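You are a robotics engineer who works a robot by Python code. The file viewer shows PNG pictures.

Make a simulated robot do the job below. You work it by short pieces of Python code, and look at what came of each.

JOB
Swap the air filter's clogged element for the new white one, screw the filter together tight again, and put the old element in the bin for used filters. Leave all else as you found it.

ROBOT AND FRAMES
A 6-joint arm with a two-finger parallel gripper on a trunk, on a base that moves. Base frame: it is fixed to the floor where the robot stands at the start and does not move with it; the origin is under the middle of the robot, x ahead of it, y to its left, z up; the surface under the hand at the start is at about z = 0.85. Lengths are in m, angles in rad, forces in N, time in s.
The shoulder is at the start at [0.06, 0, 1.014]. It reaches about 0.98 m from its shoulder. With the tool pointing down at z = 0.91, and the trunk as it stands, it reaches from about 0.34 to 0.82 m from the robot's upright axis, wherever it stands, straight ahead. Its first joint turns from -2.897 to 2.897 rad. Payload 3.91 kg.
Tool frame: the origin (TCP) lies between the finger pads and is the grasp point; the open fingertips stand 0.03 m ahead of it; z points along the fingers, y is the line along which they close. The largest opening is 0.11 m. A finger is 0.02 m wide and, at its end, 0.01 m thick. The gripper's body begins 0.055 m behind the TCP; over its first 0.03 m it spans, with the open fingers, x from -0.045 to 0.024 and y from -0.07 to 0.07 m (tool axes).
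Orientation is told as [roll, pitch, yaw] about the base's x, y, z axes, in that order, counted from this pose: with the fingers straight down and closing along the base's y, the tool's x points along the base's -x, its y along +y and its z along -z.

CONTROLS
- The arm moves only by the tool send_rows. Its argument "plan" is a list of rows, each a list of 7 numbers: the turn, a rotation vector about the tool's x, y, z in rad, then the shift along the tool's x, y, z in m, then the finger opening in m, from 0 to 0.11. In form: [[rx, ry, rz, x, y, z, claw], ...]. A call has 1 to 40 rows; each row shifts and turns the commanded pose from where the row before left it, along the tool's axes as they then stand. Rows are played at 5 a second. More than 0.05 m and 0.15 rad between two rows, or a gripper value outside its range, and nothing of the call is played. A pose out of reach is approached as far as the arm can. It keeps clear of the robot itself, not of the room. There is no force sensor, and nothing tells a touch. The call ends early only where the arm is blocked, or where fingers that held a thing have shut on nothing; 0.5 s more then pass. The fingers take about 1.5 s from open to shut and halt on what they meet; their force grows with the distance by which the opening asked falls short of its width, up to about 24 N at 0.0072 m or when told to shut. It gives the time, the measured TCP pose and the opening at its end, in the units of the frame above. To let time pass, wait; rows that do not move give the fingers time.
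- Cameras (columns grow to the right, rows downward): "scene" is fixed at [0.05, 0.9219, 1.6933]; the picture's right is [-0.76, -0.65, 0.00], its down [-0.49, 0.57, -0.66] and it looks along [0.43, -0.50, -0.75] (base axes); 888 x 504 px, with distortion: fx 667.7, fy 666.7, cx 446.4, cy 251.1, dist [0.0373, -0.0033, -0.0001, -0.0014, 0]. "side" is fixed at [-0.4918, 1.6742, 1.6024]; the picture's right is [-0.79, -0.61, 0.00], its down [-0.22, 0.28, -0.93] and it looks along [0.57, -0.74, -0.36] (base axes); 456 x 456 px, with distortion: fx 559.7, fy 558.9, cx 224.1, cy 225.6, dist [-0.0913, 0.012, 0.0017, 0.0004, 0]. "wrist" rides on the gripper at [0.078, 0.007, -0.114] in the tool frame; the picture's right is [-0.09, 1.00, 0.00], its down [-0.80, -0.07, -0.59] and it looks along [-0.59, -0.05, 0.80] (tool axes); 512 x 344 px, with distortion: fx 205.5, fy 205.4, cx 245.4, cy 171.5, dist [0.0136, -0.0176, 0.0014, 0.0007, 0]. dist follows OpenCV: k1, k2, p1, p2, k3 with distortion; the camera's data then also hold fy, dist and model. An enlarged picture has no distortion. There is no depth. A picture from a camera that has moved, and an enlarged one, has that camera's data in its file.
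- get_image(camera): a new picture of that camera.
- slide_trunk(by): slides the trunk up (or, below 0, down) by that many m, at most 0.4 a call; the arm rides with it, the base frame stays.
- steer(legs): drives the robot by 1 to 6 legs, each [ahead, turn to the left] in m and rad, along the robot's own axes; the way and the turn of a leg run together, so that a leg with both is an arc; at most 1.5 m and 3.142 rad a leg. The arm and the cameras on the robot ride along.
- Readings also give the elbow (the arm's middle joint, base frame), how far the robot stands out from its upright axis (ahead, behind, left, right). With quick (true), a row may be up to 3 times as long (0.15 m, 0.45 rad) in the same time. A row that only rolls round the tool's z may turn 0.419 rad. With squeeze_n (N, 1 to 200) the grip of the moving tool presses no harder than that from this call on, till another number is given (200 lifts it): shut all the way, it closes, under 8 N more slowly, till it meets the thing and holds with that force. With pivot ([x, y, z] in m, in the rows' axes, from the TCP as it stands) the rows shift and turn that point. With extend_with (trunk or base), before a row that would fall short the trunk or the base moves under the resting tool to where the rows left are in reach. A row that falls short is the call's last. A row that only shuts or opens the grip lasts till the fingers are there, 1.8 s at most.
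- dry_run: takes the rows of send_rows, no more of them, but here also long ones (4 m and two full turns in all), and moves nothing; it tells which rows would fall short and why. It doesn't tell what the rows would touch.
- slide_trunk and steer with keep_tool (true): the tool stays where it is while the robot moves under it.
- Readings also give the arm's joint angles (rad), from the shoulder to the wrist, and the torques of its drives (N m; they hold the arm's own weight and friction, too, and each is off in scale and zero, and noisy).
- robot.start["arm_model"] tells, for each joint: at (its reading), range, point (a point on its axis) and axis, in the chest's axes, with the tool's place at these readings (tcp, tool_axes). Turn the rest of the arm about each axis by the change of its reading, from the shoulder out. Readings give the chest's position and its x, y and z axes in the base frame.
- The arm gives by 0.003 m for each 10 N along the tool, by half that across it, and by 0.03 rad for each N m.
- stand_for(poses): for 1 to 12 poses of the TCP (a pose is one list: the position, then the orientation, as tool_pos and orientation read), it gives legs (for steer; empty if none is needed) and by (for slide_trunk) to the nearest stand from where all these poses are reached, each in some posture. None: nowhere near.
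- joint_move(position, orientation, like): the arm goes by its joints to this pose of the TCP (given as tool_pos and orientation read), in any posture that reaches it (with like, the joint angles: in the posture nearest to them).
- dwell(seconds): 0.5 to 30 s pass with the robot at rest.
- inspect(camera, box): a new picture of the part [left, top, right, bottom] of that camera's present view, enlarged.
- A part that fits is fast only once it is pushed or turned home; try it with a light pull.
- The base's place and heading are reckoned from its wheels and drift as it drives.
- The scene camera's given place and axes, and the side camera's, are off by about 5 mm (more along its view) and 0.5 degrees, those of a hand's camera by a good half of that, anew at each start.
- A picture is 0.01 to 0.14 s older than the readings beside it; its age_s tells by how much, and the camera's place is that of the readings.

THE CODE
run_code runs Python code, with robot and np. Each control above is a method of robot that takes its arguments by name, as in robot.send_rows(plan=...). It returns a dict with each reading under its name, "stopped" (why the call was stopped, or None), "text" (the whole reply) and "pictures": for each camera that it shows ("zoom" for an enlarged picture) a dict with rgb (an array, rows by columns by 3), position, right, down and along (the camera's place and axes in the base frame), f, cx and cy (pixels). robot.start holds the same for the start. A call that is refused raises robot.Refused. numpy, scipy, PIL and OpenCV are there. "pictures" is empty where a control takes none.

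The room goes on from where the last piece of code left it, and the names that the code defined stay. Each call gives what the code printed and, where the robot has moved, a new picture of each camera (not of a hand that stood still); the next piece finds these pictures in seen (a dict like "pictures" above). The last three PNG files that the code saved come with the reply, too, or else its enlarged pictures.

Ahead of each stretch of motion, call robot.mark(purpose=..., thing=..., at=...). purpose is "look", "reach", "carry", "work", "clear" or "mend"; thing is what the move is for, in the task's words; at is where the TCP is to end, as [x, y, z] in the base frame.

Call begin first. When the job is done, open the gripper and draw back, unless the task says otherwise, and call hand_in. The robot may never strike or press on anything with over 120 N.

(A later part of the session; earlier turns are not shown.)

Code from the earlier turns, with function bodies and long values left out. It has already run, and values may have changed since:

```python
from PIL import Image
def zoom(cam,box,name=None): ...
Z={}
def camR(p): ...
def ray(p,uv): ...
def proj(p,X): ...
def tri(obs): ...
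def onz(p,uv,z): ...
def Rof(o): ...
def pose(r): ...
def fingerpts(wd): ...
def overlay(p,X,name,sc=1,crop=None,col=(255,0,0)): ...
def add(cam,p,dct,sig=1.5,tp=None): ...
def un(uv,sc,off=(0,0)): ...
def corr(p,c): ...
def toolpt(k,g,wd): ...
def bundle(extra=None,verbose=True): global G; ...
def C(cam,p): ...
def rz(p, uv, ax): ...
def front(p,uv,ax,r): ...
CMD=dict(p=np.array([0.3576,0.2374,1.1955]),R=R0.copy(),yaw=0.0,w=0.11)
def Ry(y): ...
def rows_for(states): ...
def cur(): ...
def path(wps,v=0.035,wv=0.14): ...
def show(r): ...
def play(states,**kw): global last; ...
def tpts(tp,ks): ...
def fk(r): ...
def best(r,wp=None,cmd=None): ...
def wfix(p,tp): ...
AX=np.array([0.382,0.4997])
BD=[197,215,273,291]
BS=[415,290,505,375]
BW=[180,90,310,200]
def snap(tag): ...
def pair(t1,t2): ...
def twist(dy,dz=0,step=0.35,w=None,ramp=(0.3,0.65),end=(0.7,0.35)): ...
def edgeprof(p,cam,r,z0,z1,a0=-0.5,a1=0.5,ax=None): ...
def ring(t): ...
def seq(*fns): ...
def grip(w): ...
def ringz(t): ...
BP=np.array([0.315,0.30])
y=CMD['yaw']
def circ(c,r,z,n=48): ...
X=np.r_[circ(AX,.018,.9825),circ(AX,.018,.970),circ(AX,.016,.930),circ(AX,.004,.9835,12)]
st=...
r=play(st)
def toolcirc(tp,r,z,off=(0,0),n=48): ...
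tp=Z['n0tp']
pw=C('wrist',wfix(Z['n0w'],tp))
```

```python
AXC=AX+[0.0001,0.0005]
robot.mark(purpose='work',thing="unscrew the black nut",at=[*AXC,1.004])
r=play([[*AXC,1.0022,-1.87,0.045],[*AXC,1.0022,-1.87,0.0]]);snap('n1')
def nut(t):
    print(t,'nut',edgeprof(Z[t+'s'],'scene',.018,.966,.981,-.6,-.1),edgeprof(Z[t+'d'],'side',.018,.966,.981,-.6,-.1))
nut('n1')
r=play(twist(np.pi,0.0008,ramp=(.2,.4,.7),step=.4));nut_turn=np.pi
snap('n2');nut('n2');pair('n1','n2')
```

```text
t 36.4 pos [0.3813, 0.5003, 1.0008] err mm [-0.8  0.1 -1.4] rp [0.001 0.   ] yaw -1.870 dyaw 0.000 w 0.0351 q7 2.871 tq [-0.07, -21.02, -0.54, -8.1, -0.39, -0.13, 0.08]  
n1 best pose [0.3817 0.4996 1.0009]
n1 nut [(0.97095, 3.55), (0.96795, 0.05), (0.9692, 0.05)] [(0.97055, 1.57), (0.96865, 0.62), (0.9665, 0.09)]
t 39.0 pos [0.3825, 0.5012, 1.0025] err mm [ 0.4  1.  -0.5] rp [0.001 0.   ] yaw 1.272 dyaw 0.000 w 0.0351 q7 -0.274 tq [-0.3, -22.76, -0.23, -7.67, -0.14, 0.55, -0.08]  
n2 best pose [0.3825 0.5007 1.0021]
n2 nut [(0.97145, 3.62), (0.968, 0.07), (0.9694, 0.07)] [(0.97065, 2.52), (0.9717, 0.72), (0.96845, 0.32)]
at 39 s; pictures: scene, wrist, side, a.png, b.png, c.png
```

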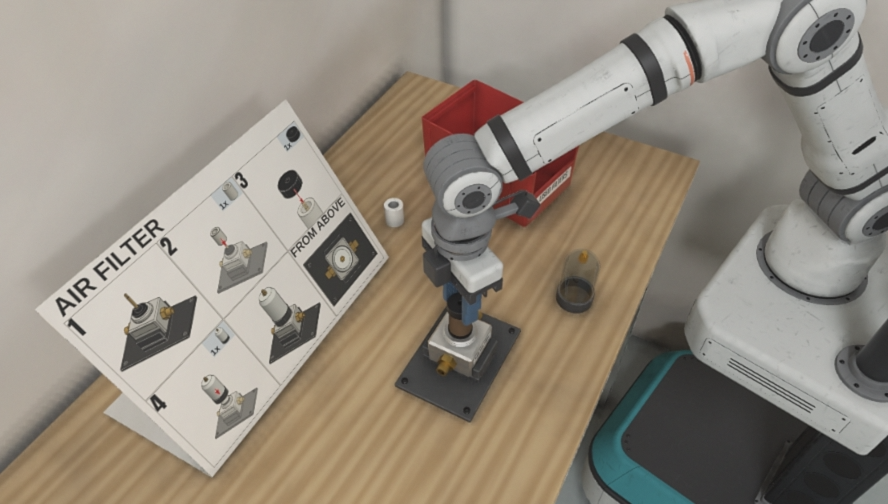

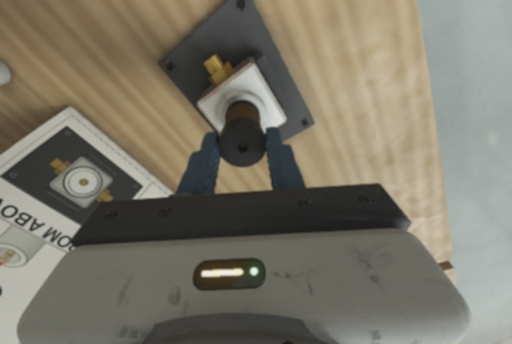

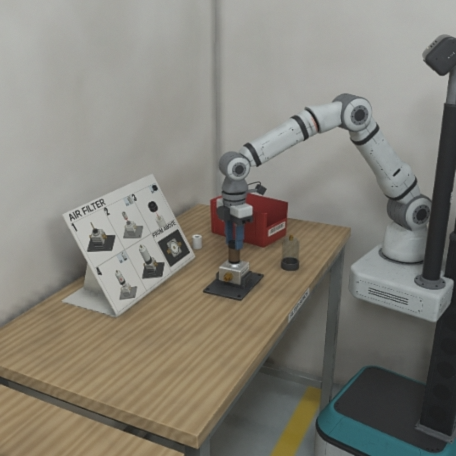

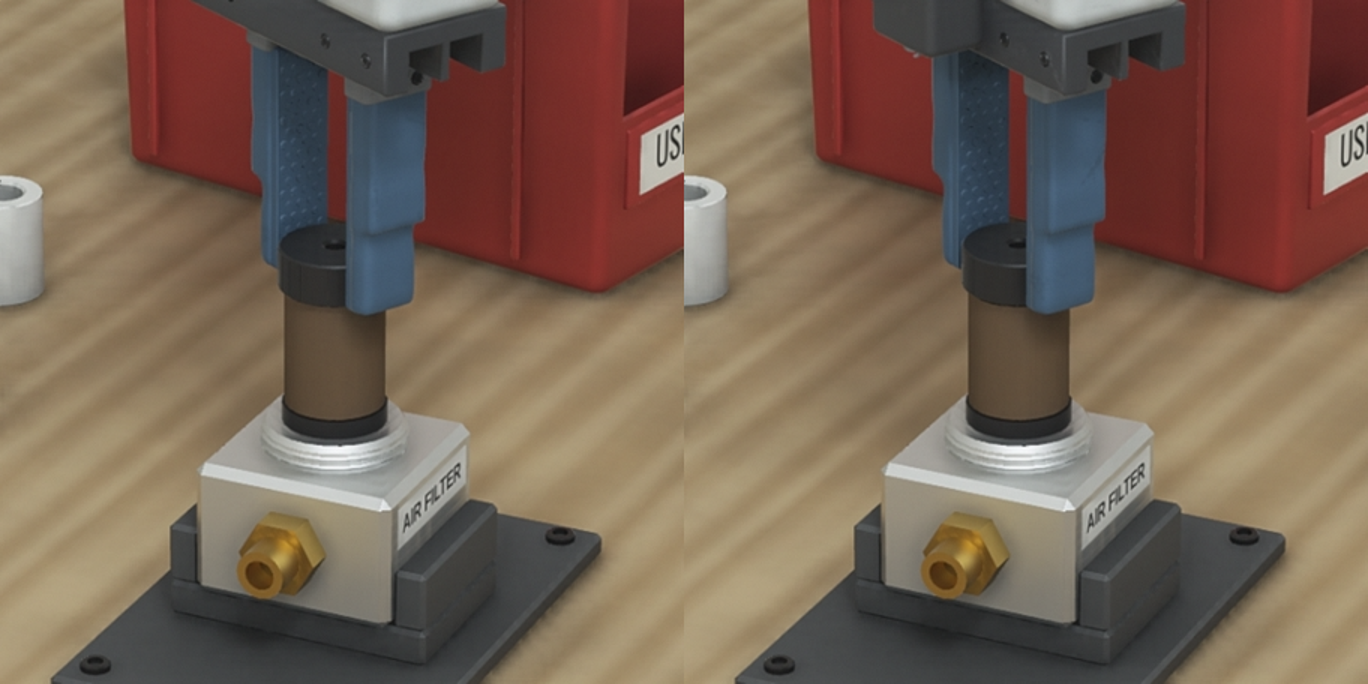

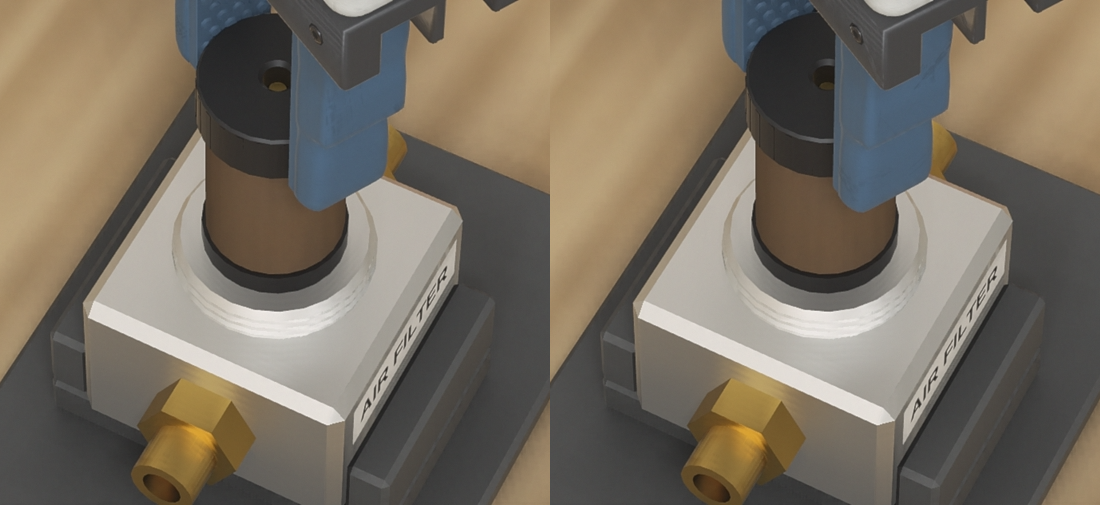

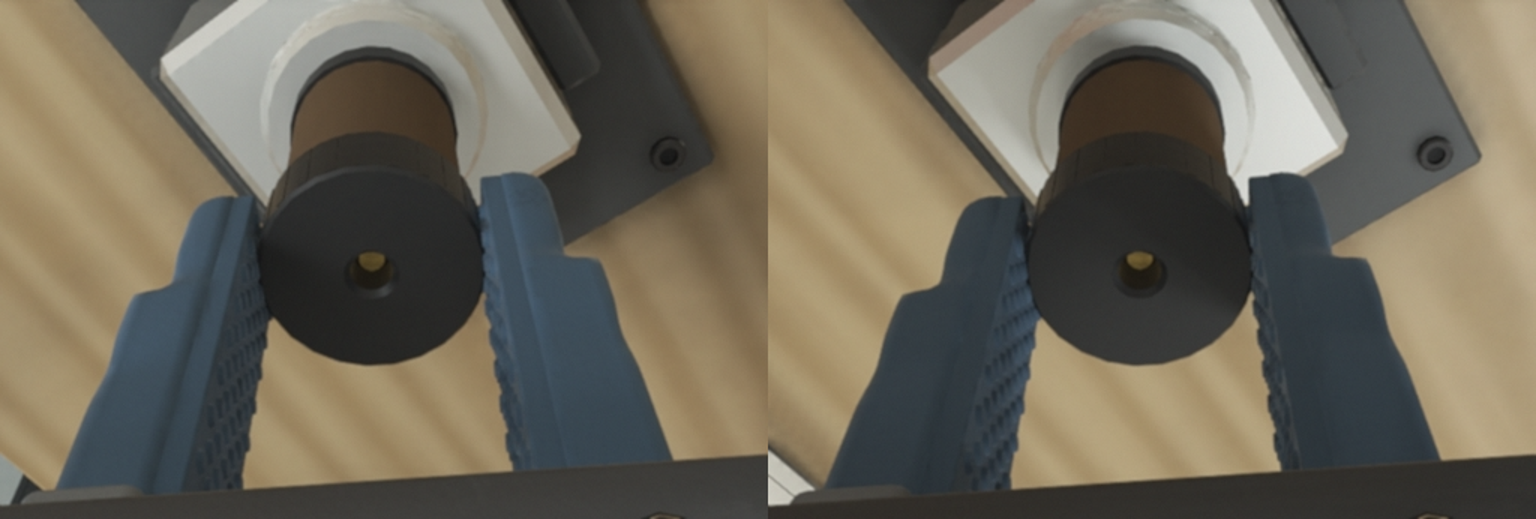

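```python
NP=0.001/(2*np.pi)
r=play(twist(2.6,NP*2.6+0.0015,step=.4));nut_turn+=2.6
snap('n3');nut('n3');print(.97095+NP*nut_turn);pair('n2','n3')
```

```text
t 41.1 pos [0.3821, 0.5006, 1.0023] err mm [ 0.   0.4 -2.6] rp [ 0.003 -0.001] yaw 3.872 dyaw 0.001 w 0.0351 q7 -2.871 tq [0.69, -25.19, -0.01, -11.11, -0.28, -0.89, -0.1]  
n3 best pose [0.3822 0.4997 1.0021]
n3 nut [(0.9719, 0.44), (0.97985, 0.14), (0.98065, 0.13)] [(0.96835, 1.68), (0.97075, 0.49), (0.9717, 0.23)]
0.9718638028520389
at 41 s; pictures: scene, wrist, side, a.png, b.png, c.png
```

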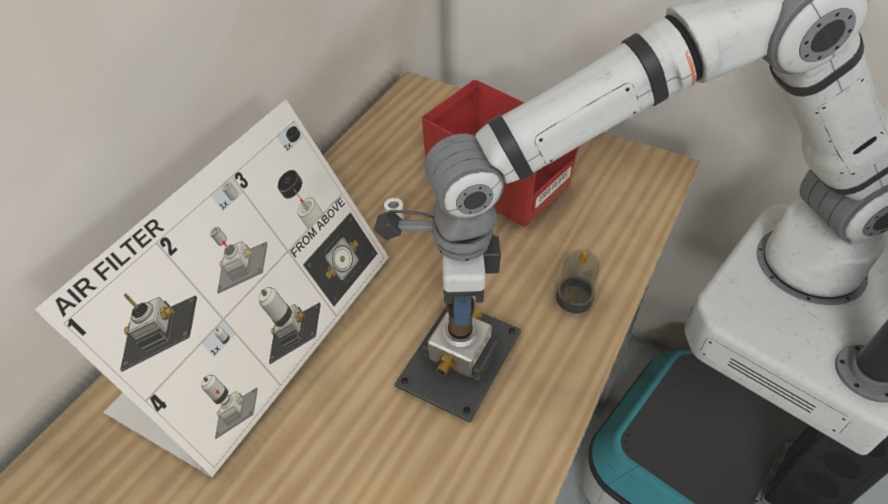

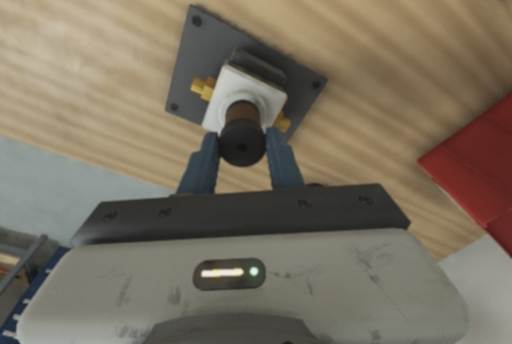

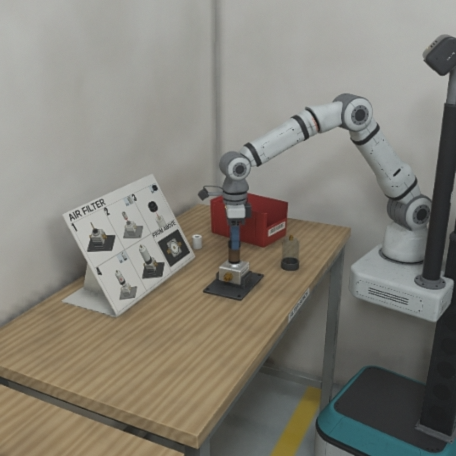

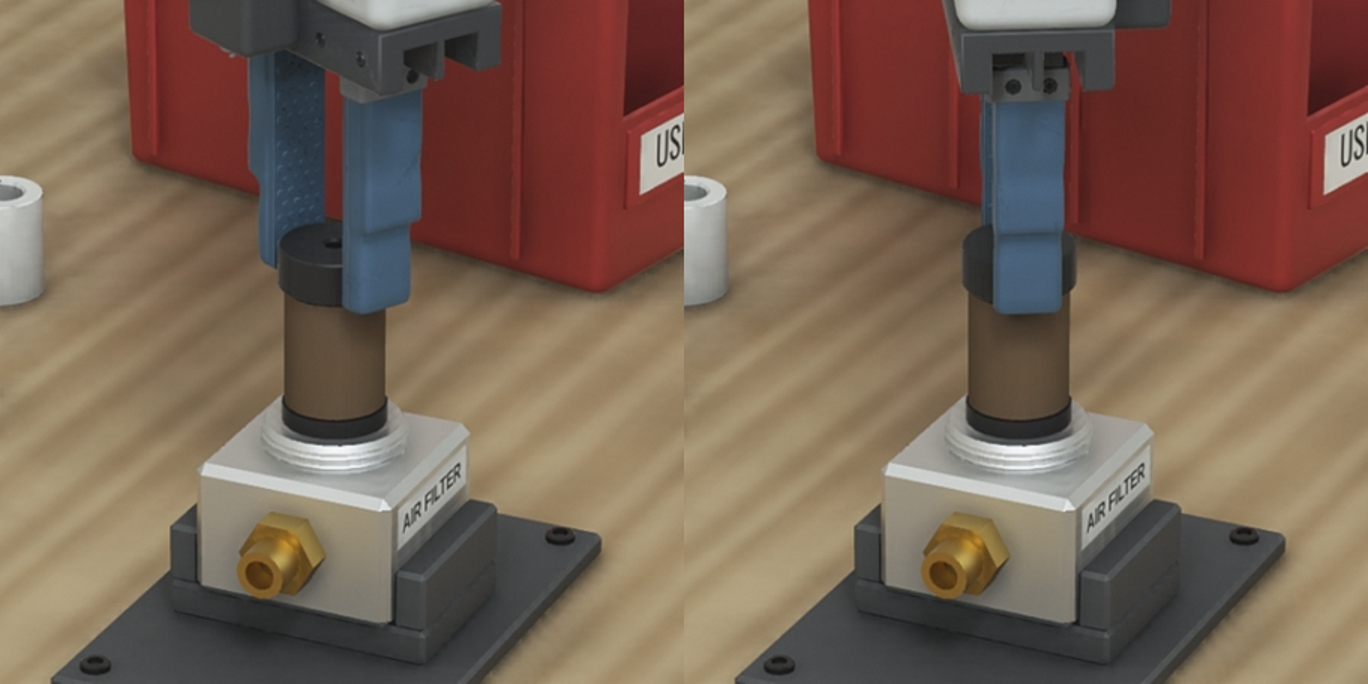

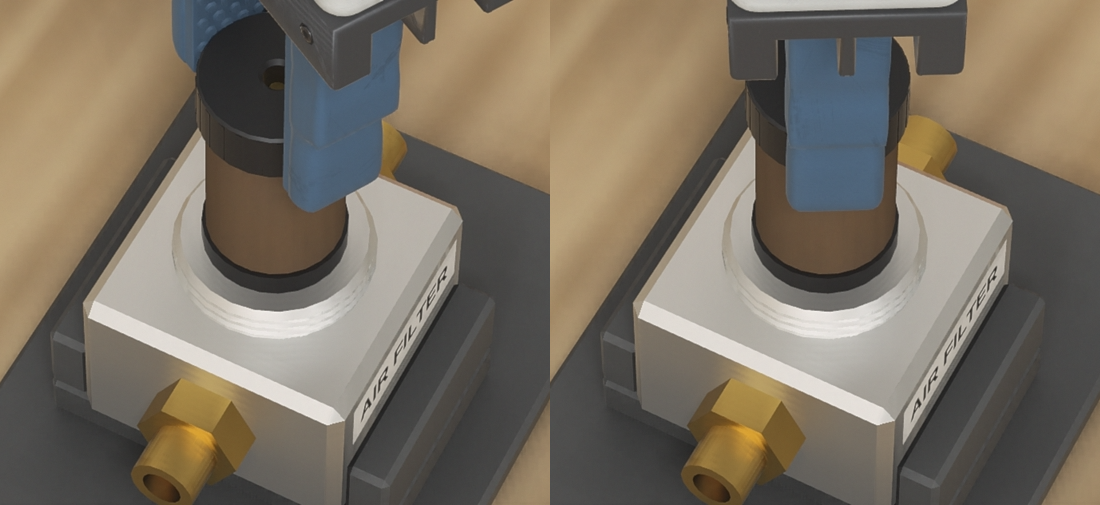

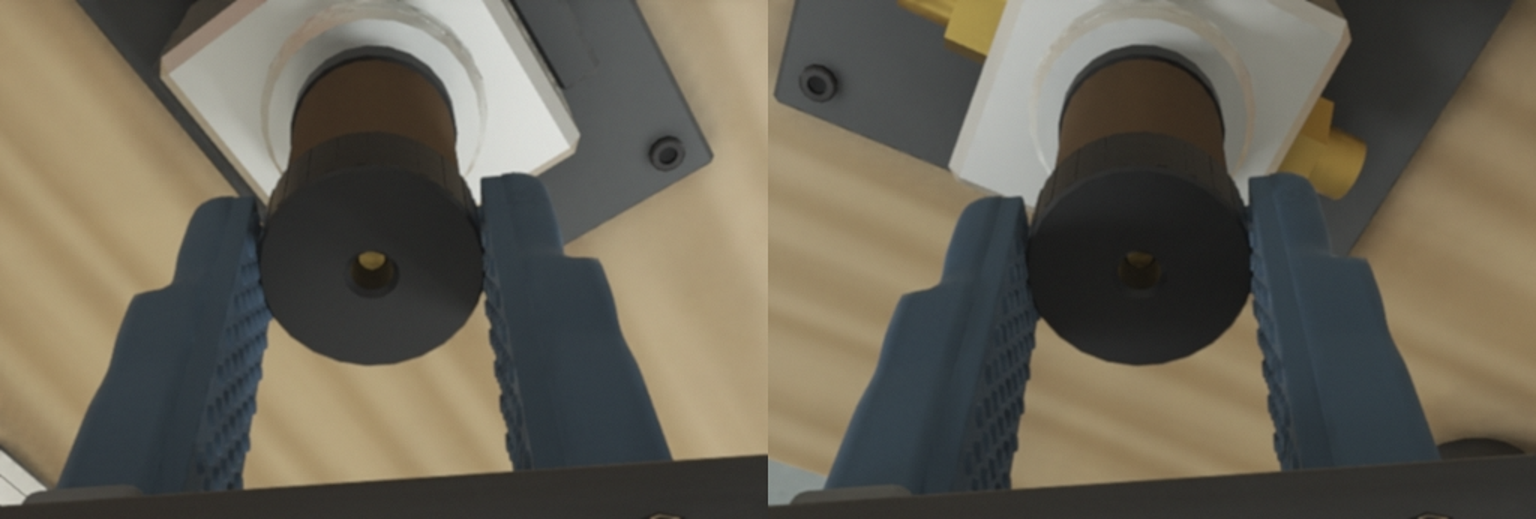

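```python
def nutz(t): return edgeprof(Z[t+'s'],'scene',.018,.968,.981,-1.05,-.75)
for t in('n1','n2','n3'): print(nutz(t))
r=play(seq(lambda:grip(0.049),lambda:twist(-5.76,1.0048-CMD['p'][2],step=.41),lambda:grip(0),lambda:twist(np.pi+.8,NP*3.94+0.0018,step=.4)));nut_turn+=np.pi+.8
snap('n4');nut('n4');print(nutz('n4'),.97095+NP*nut_turn,nut_turn/2/np.pi);pair('n3','n4')
```

```text
[(0.9712, 1.08), (0.97255, 0.13), (0.9737, 0.04)]
[(0.97165, 1.3), (0.97305, 0.12), (0.9777, 0.04)]
[(0.97205, 1.23), (0.97355, 0.09), (0.9761, 0.05)]
t 48.9 pos [0.3819, 0.501, 1.0048] err mm [-0.2  0.8 -2.4] rp [-0.006 -0.007] yaw 2.053 dyaw 0.001 w 0.0351 q7 -1.056 tq [1.14, -24.58, -0.45, -8.02, -0.64, 0.58, -0.01]  
n4 best pose [0.3821 0.5002 1.0046]
n4 nut [(0.9725, 3.65), (0.97075, 0.07), (0.9801, 0.04)] [(0.97105, 2.84), (0.97235, 1.52), (0.9682, 0.13)]
[(0.97265, 1.27), (0.97955, 0.06), (0.96935, 0.04)] 0.9724911268065124 1.541126806512444
at 49 s; pictures: scene, wrist, side, a.png, b.png, c.png
```

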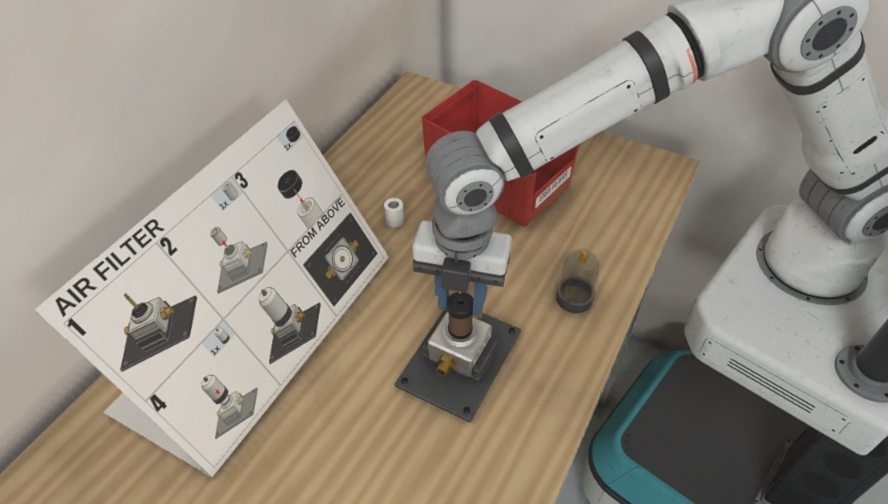

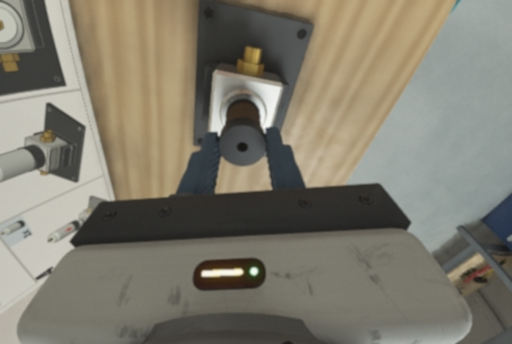

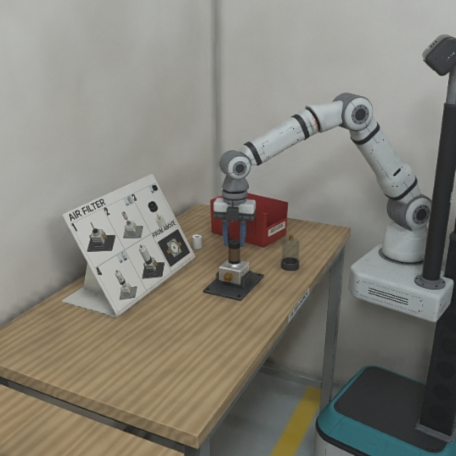

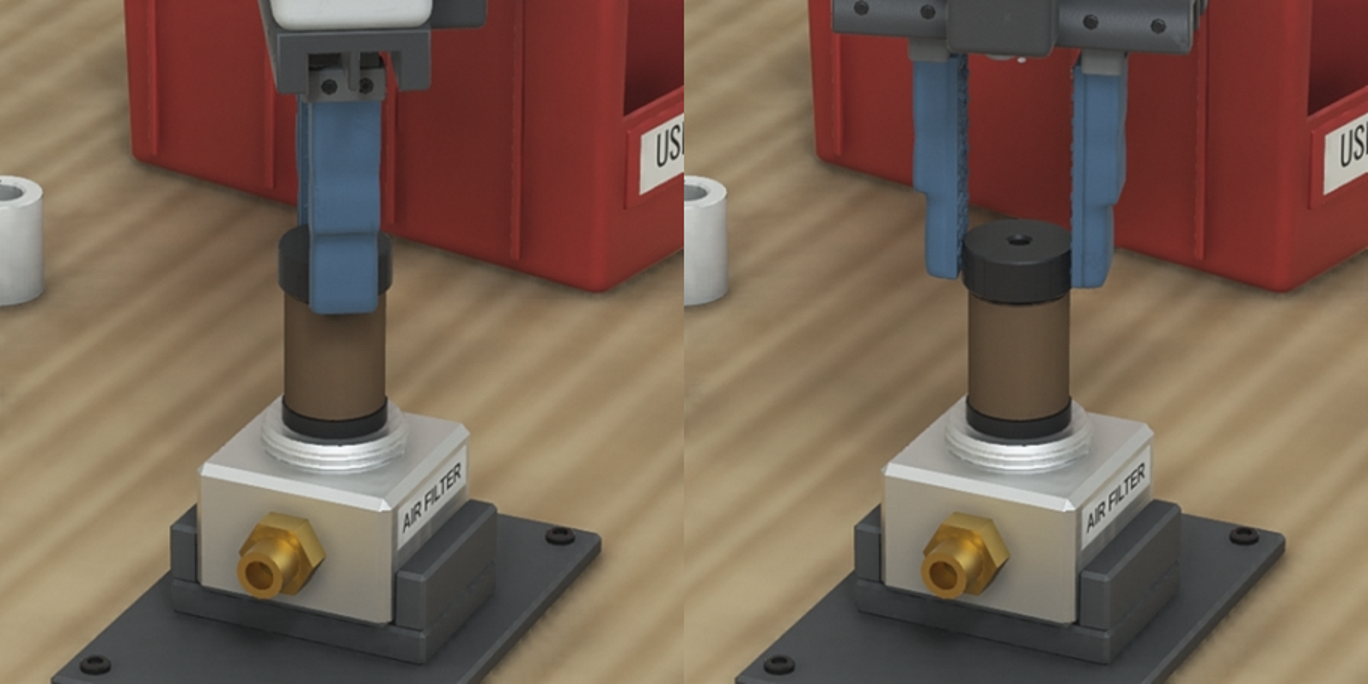

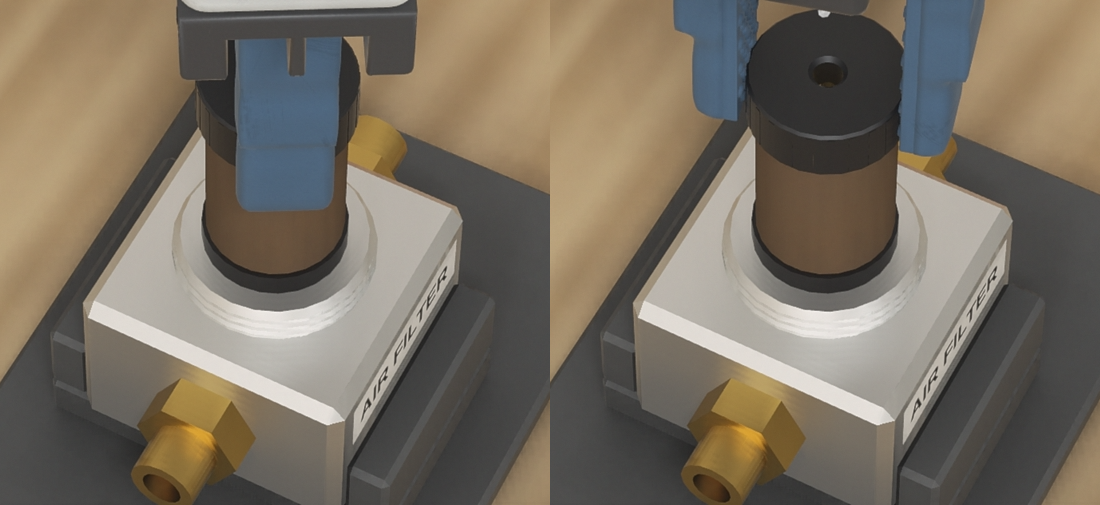

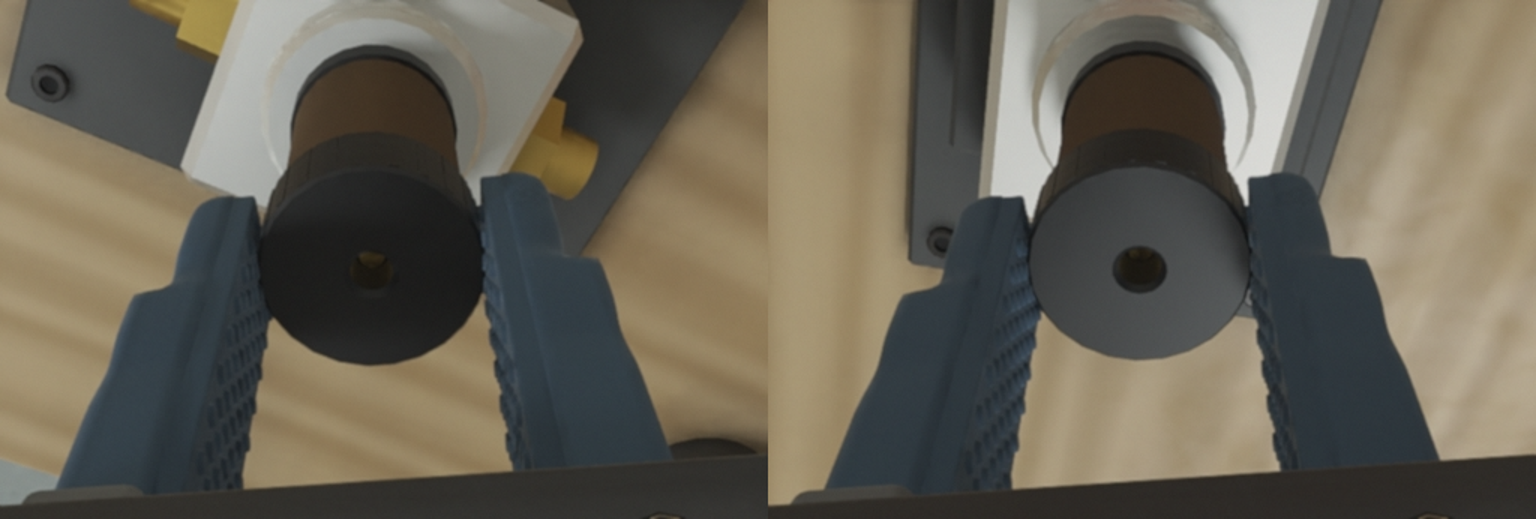

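```python
r=play(twist(1.84,NP*1.84,step=.4));nut_turn+=1.84
snap('n5');print(nutz('n5'),.97115+NP*nut_turn,nut_turn/2/np.pi);pair('n4','n5')
```

```text
t 50.7 pos [0.382, 0.5007, 1.0051] err mm [-0.1  0.5 -2.4] rp [-0.003 -0.001] yaw 3.893 dyaw -0.004 w 0.0351 q7 -2.894 tq [-0.39, -24.63, -0.44, -9.25, -0.18, 0.24, -0.03]  
n5 best pose [0.3817 0.4997 1.0049]
[(0.97295, 1.24), (0.9742, 0.11), (0.9754, 0.05)] 0.9729839719018015 1.8339719018015312
at 51 s; pictures: scene, wrist, side, a.png, b.png, c.png
```

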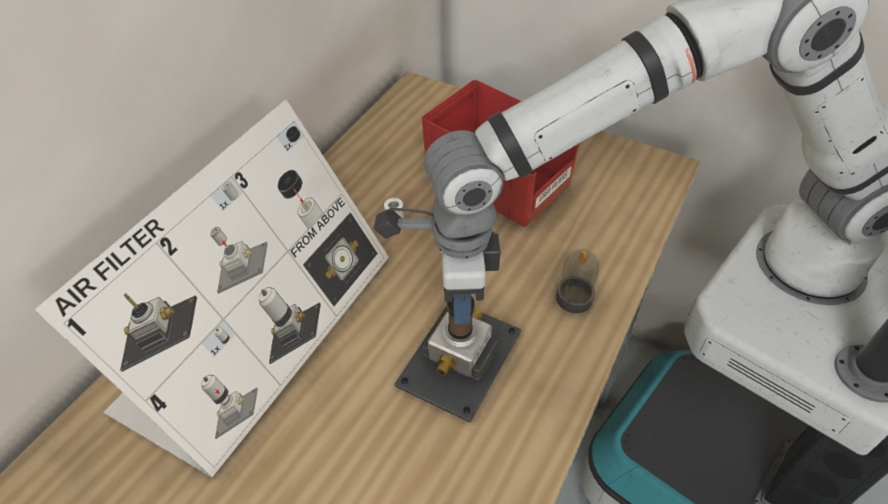

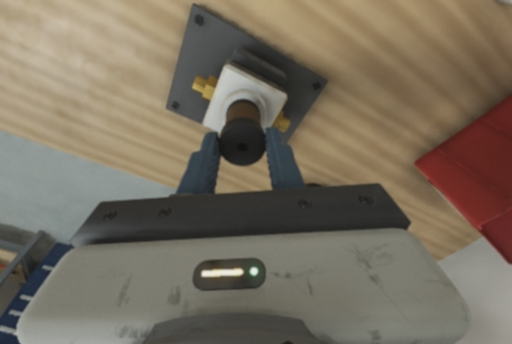

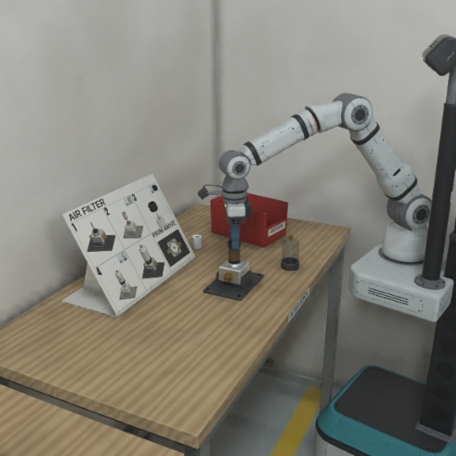

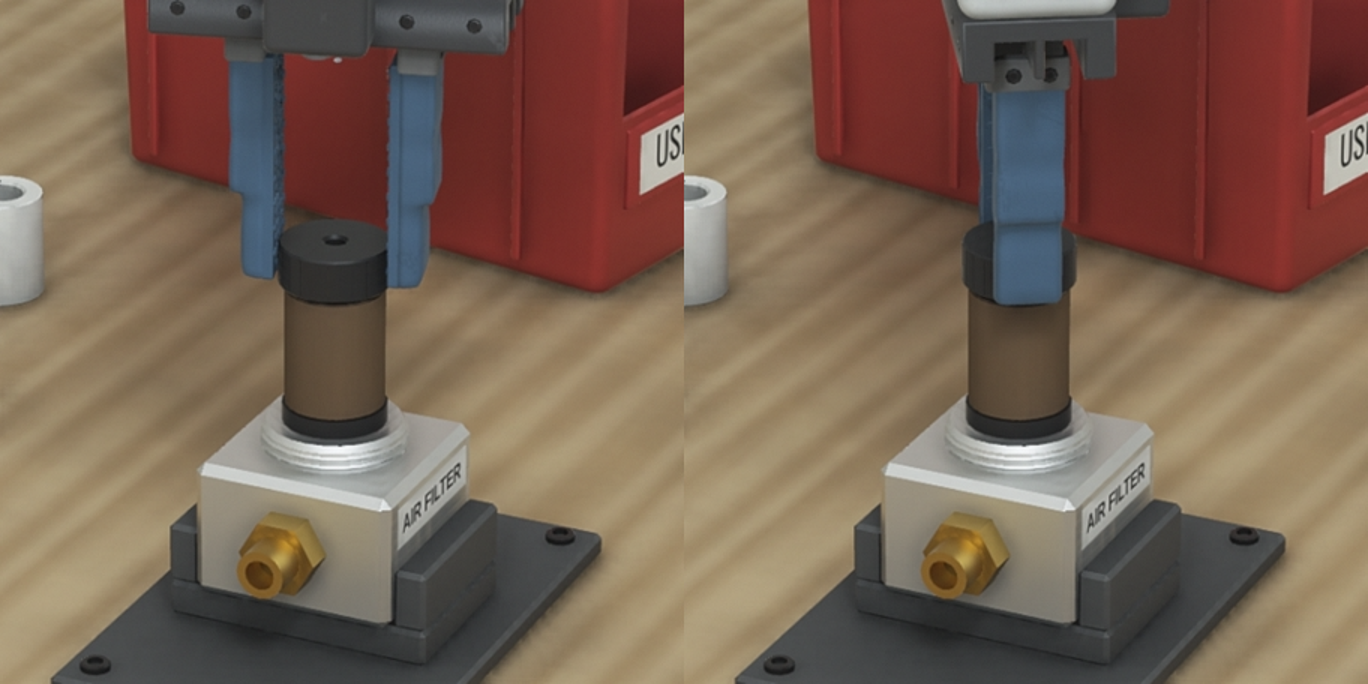

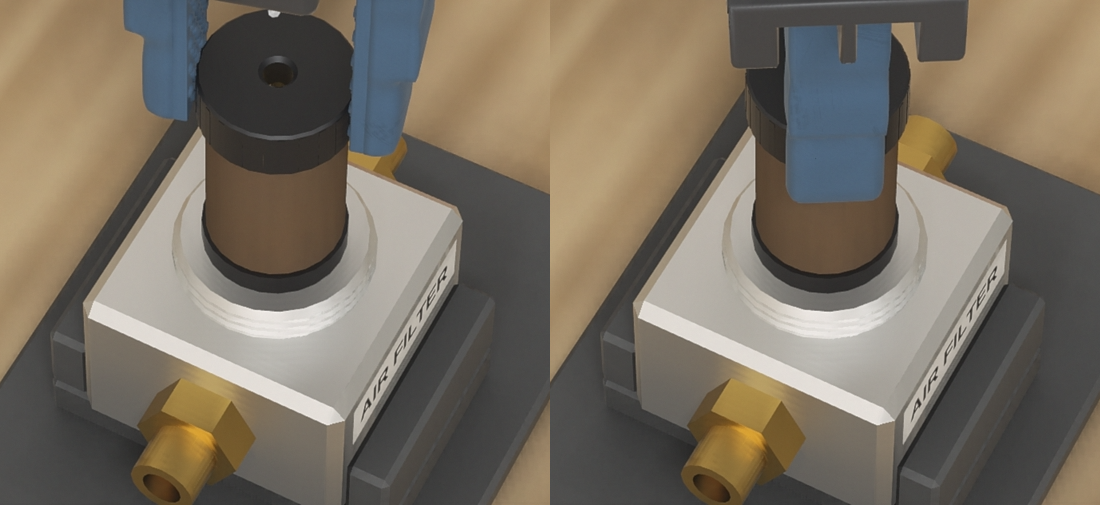

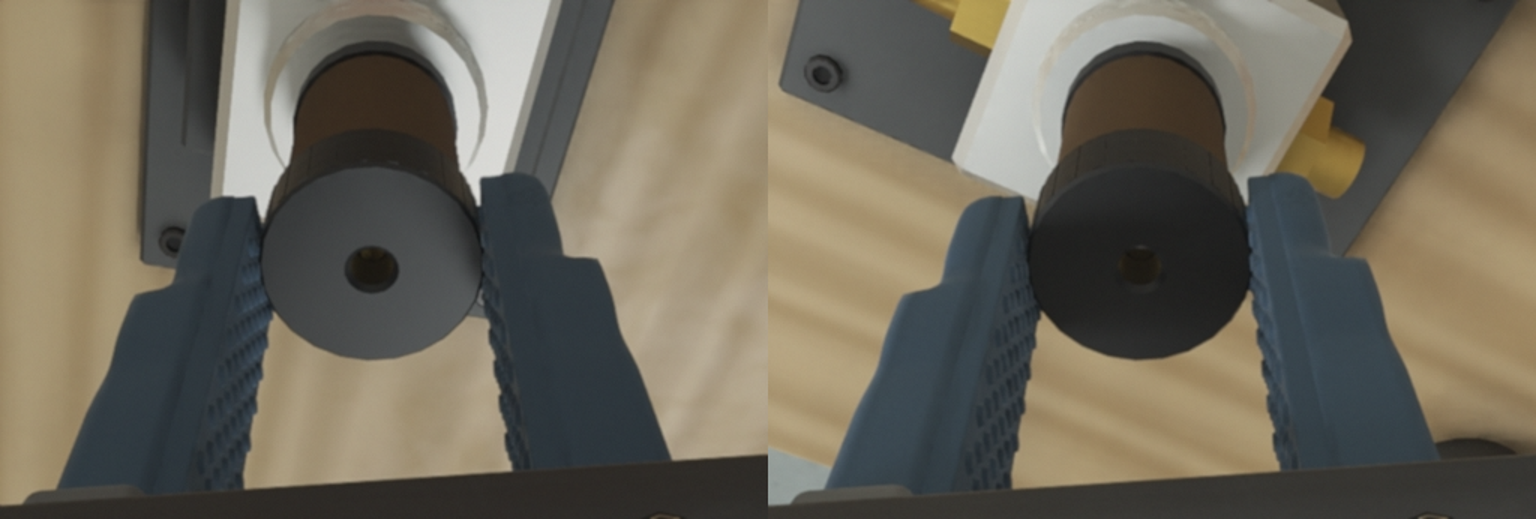

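```python
r=play(seq(lambda:grip(0.049),lambda:twist(-5.76,1.0057-CMD['p'][2],step=.41),lambda:grip(0),lambda:twist(2.9,NP*2.9+0.002,step=.4)));nut_turn+=2.9
snap('n6');print(nutz('n6'),.97115+NP*nut_turn,nut_turn/2/np.pi);pair('n5','n6')
```

```text
t 57.9 pos [0.3819, 0.5011, 1.0058] err mm [-0.2  0.9 -2.4] rp [-0.001 -0.004] yaw 1.033 dyaw -0.002 w 0.0353 q7 -0.031 tq [0.1, -23.89, -0.19, -10.31, -0.21, -0.25, -0.08]  
n6 best pose [0.3821 0.5006 1.0063]
[(0.9734, 1.24), (0.9748, 0.08), (0.97095, 0.06)] 0.973445521236768 2.2955212367680278
at 58 s; pictures: scene, wrist, side, a.png, b.png, c.png
```

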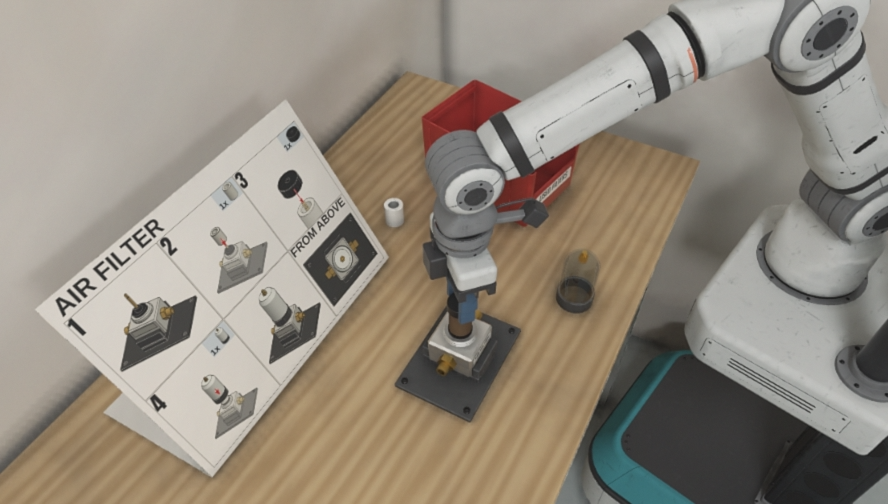

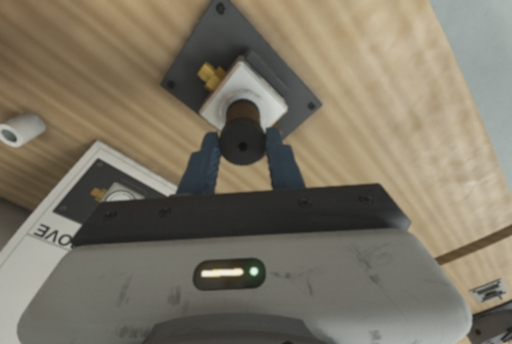

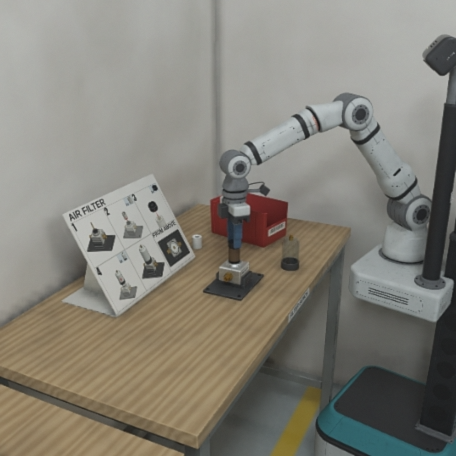

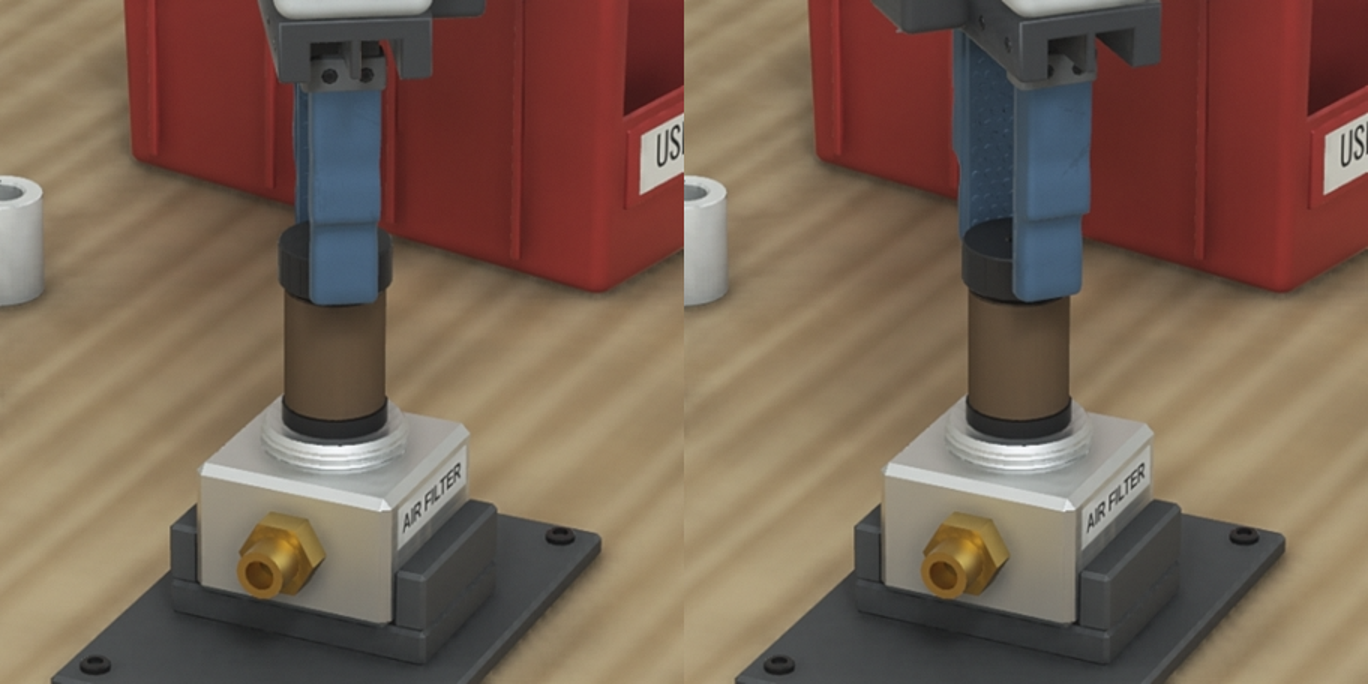

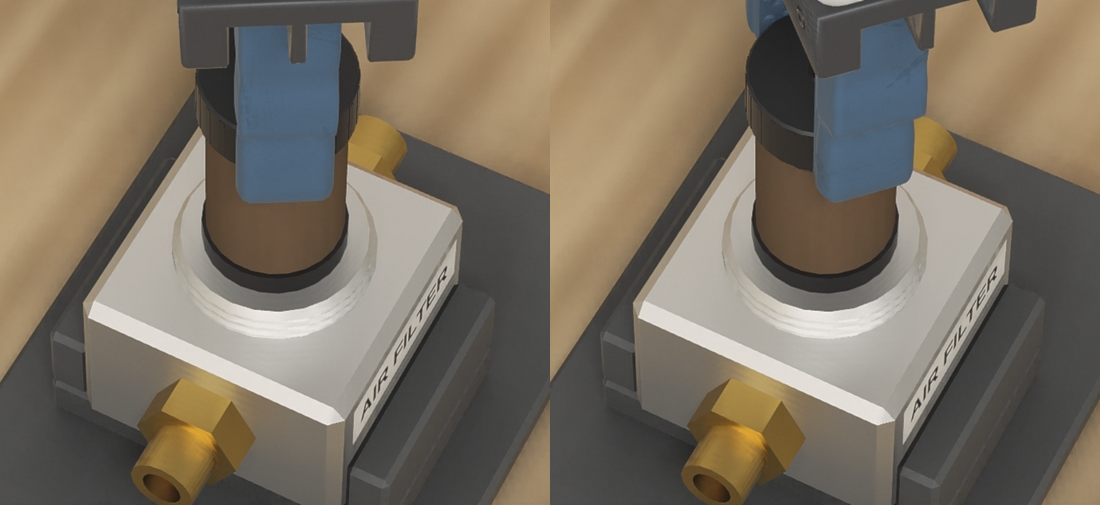

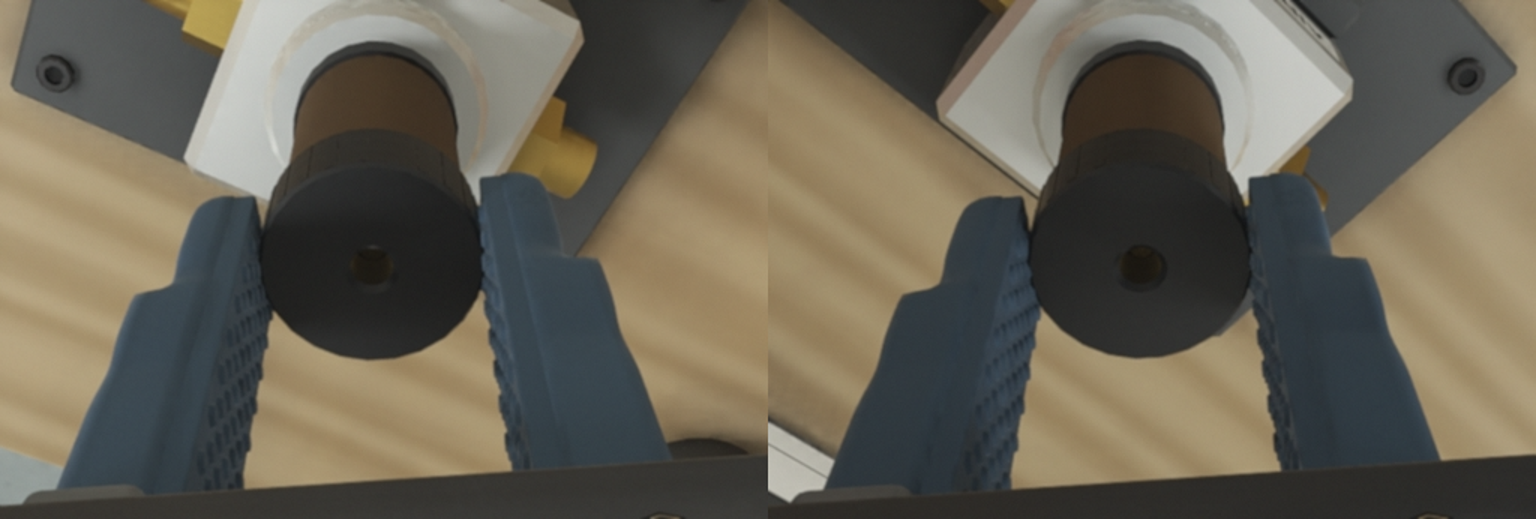

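```python
r=play(twist(2.86,NP*2.86,step=.4));nut_turn+=2.86
snap('n7');print(nutz('n7'),.97115+NP*nut_turn,nut_turn/2/np.pi);pair('n6','n7')
```

```text
t 60.2 pos [0.3821, 0.5013, 1.0062] err mm [ 0.   1.1 -2.4] rp [-0.002 -0.002] yaw 3.893 dyaw -0.001 w 0.0353 q7 -2.897 tq [0.38, -23.67, -0.29, -9.15, -0.21, -0.57, -0.06]  
n7 best pose [0.3824 0.5005 1.0064]
[(0.9739, 1.36), (0.9754, 0.15), (0.9709, 0.07)] 0.9739007043740108 2.7507043740108488
at 60 s; pictures: scene, wrist, side, a.png, b.png, c.png
```

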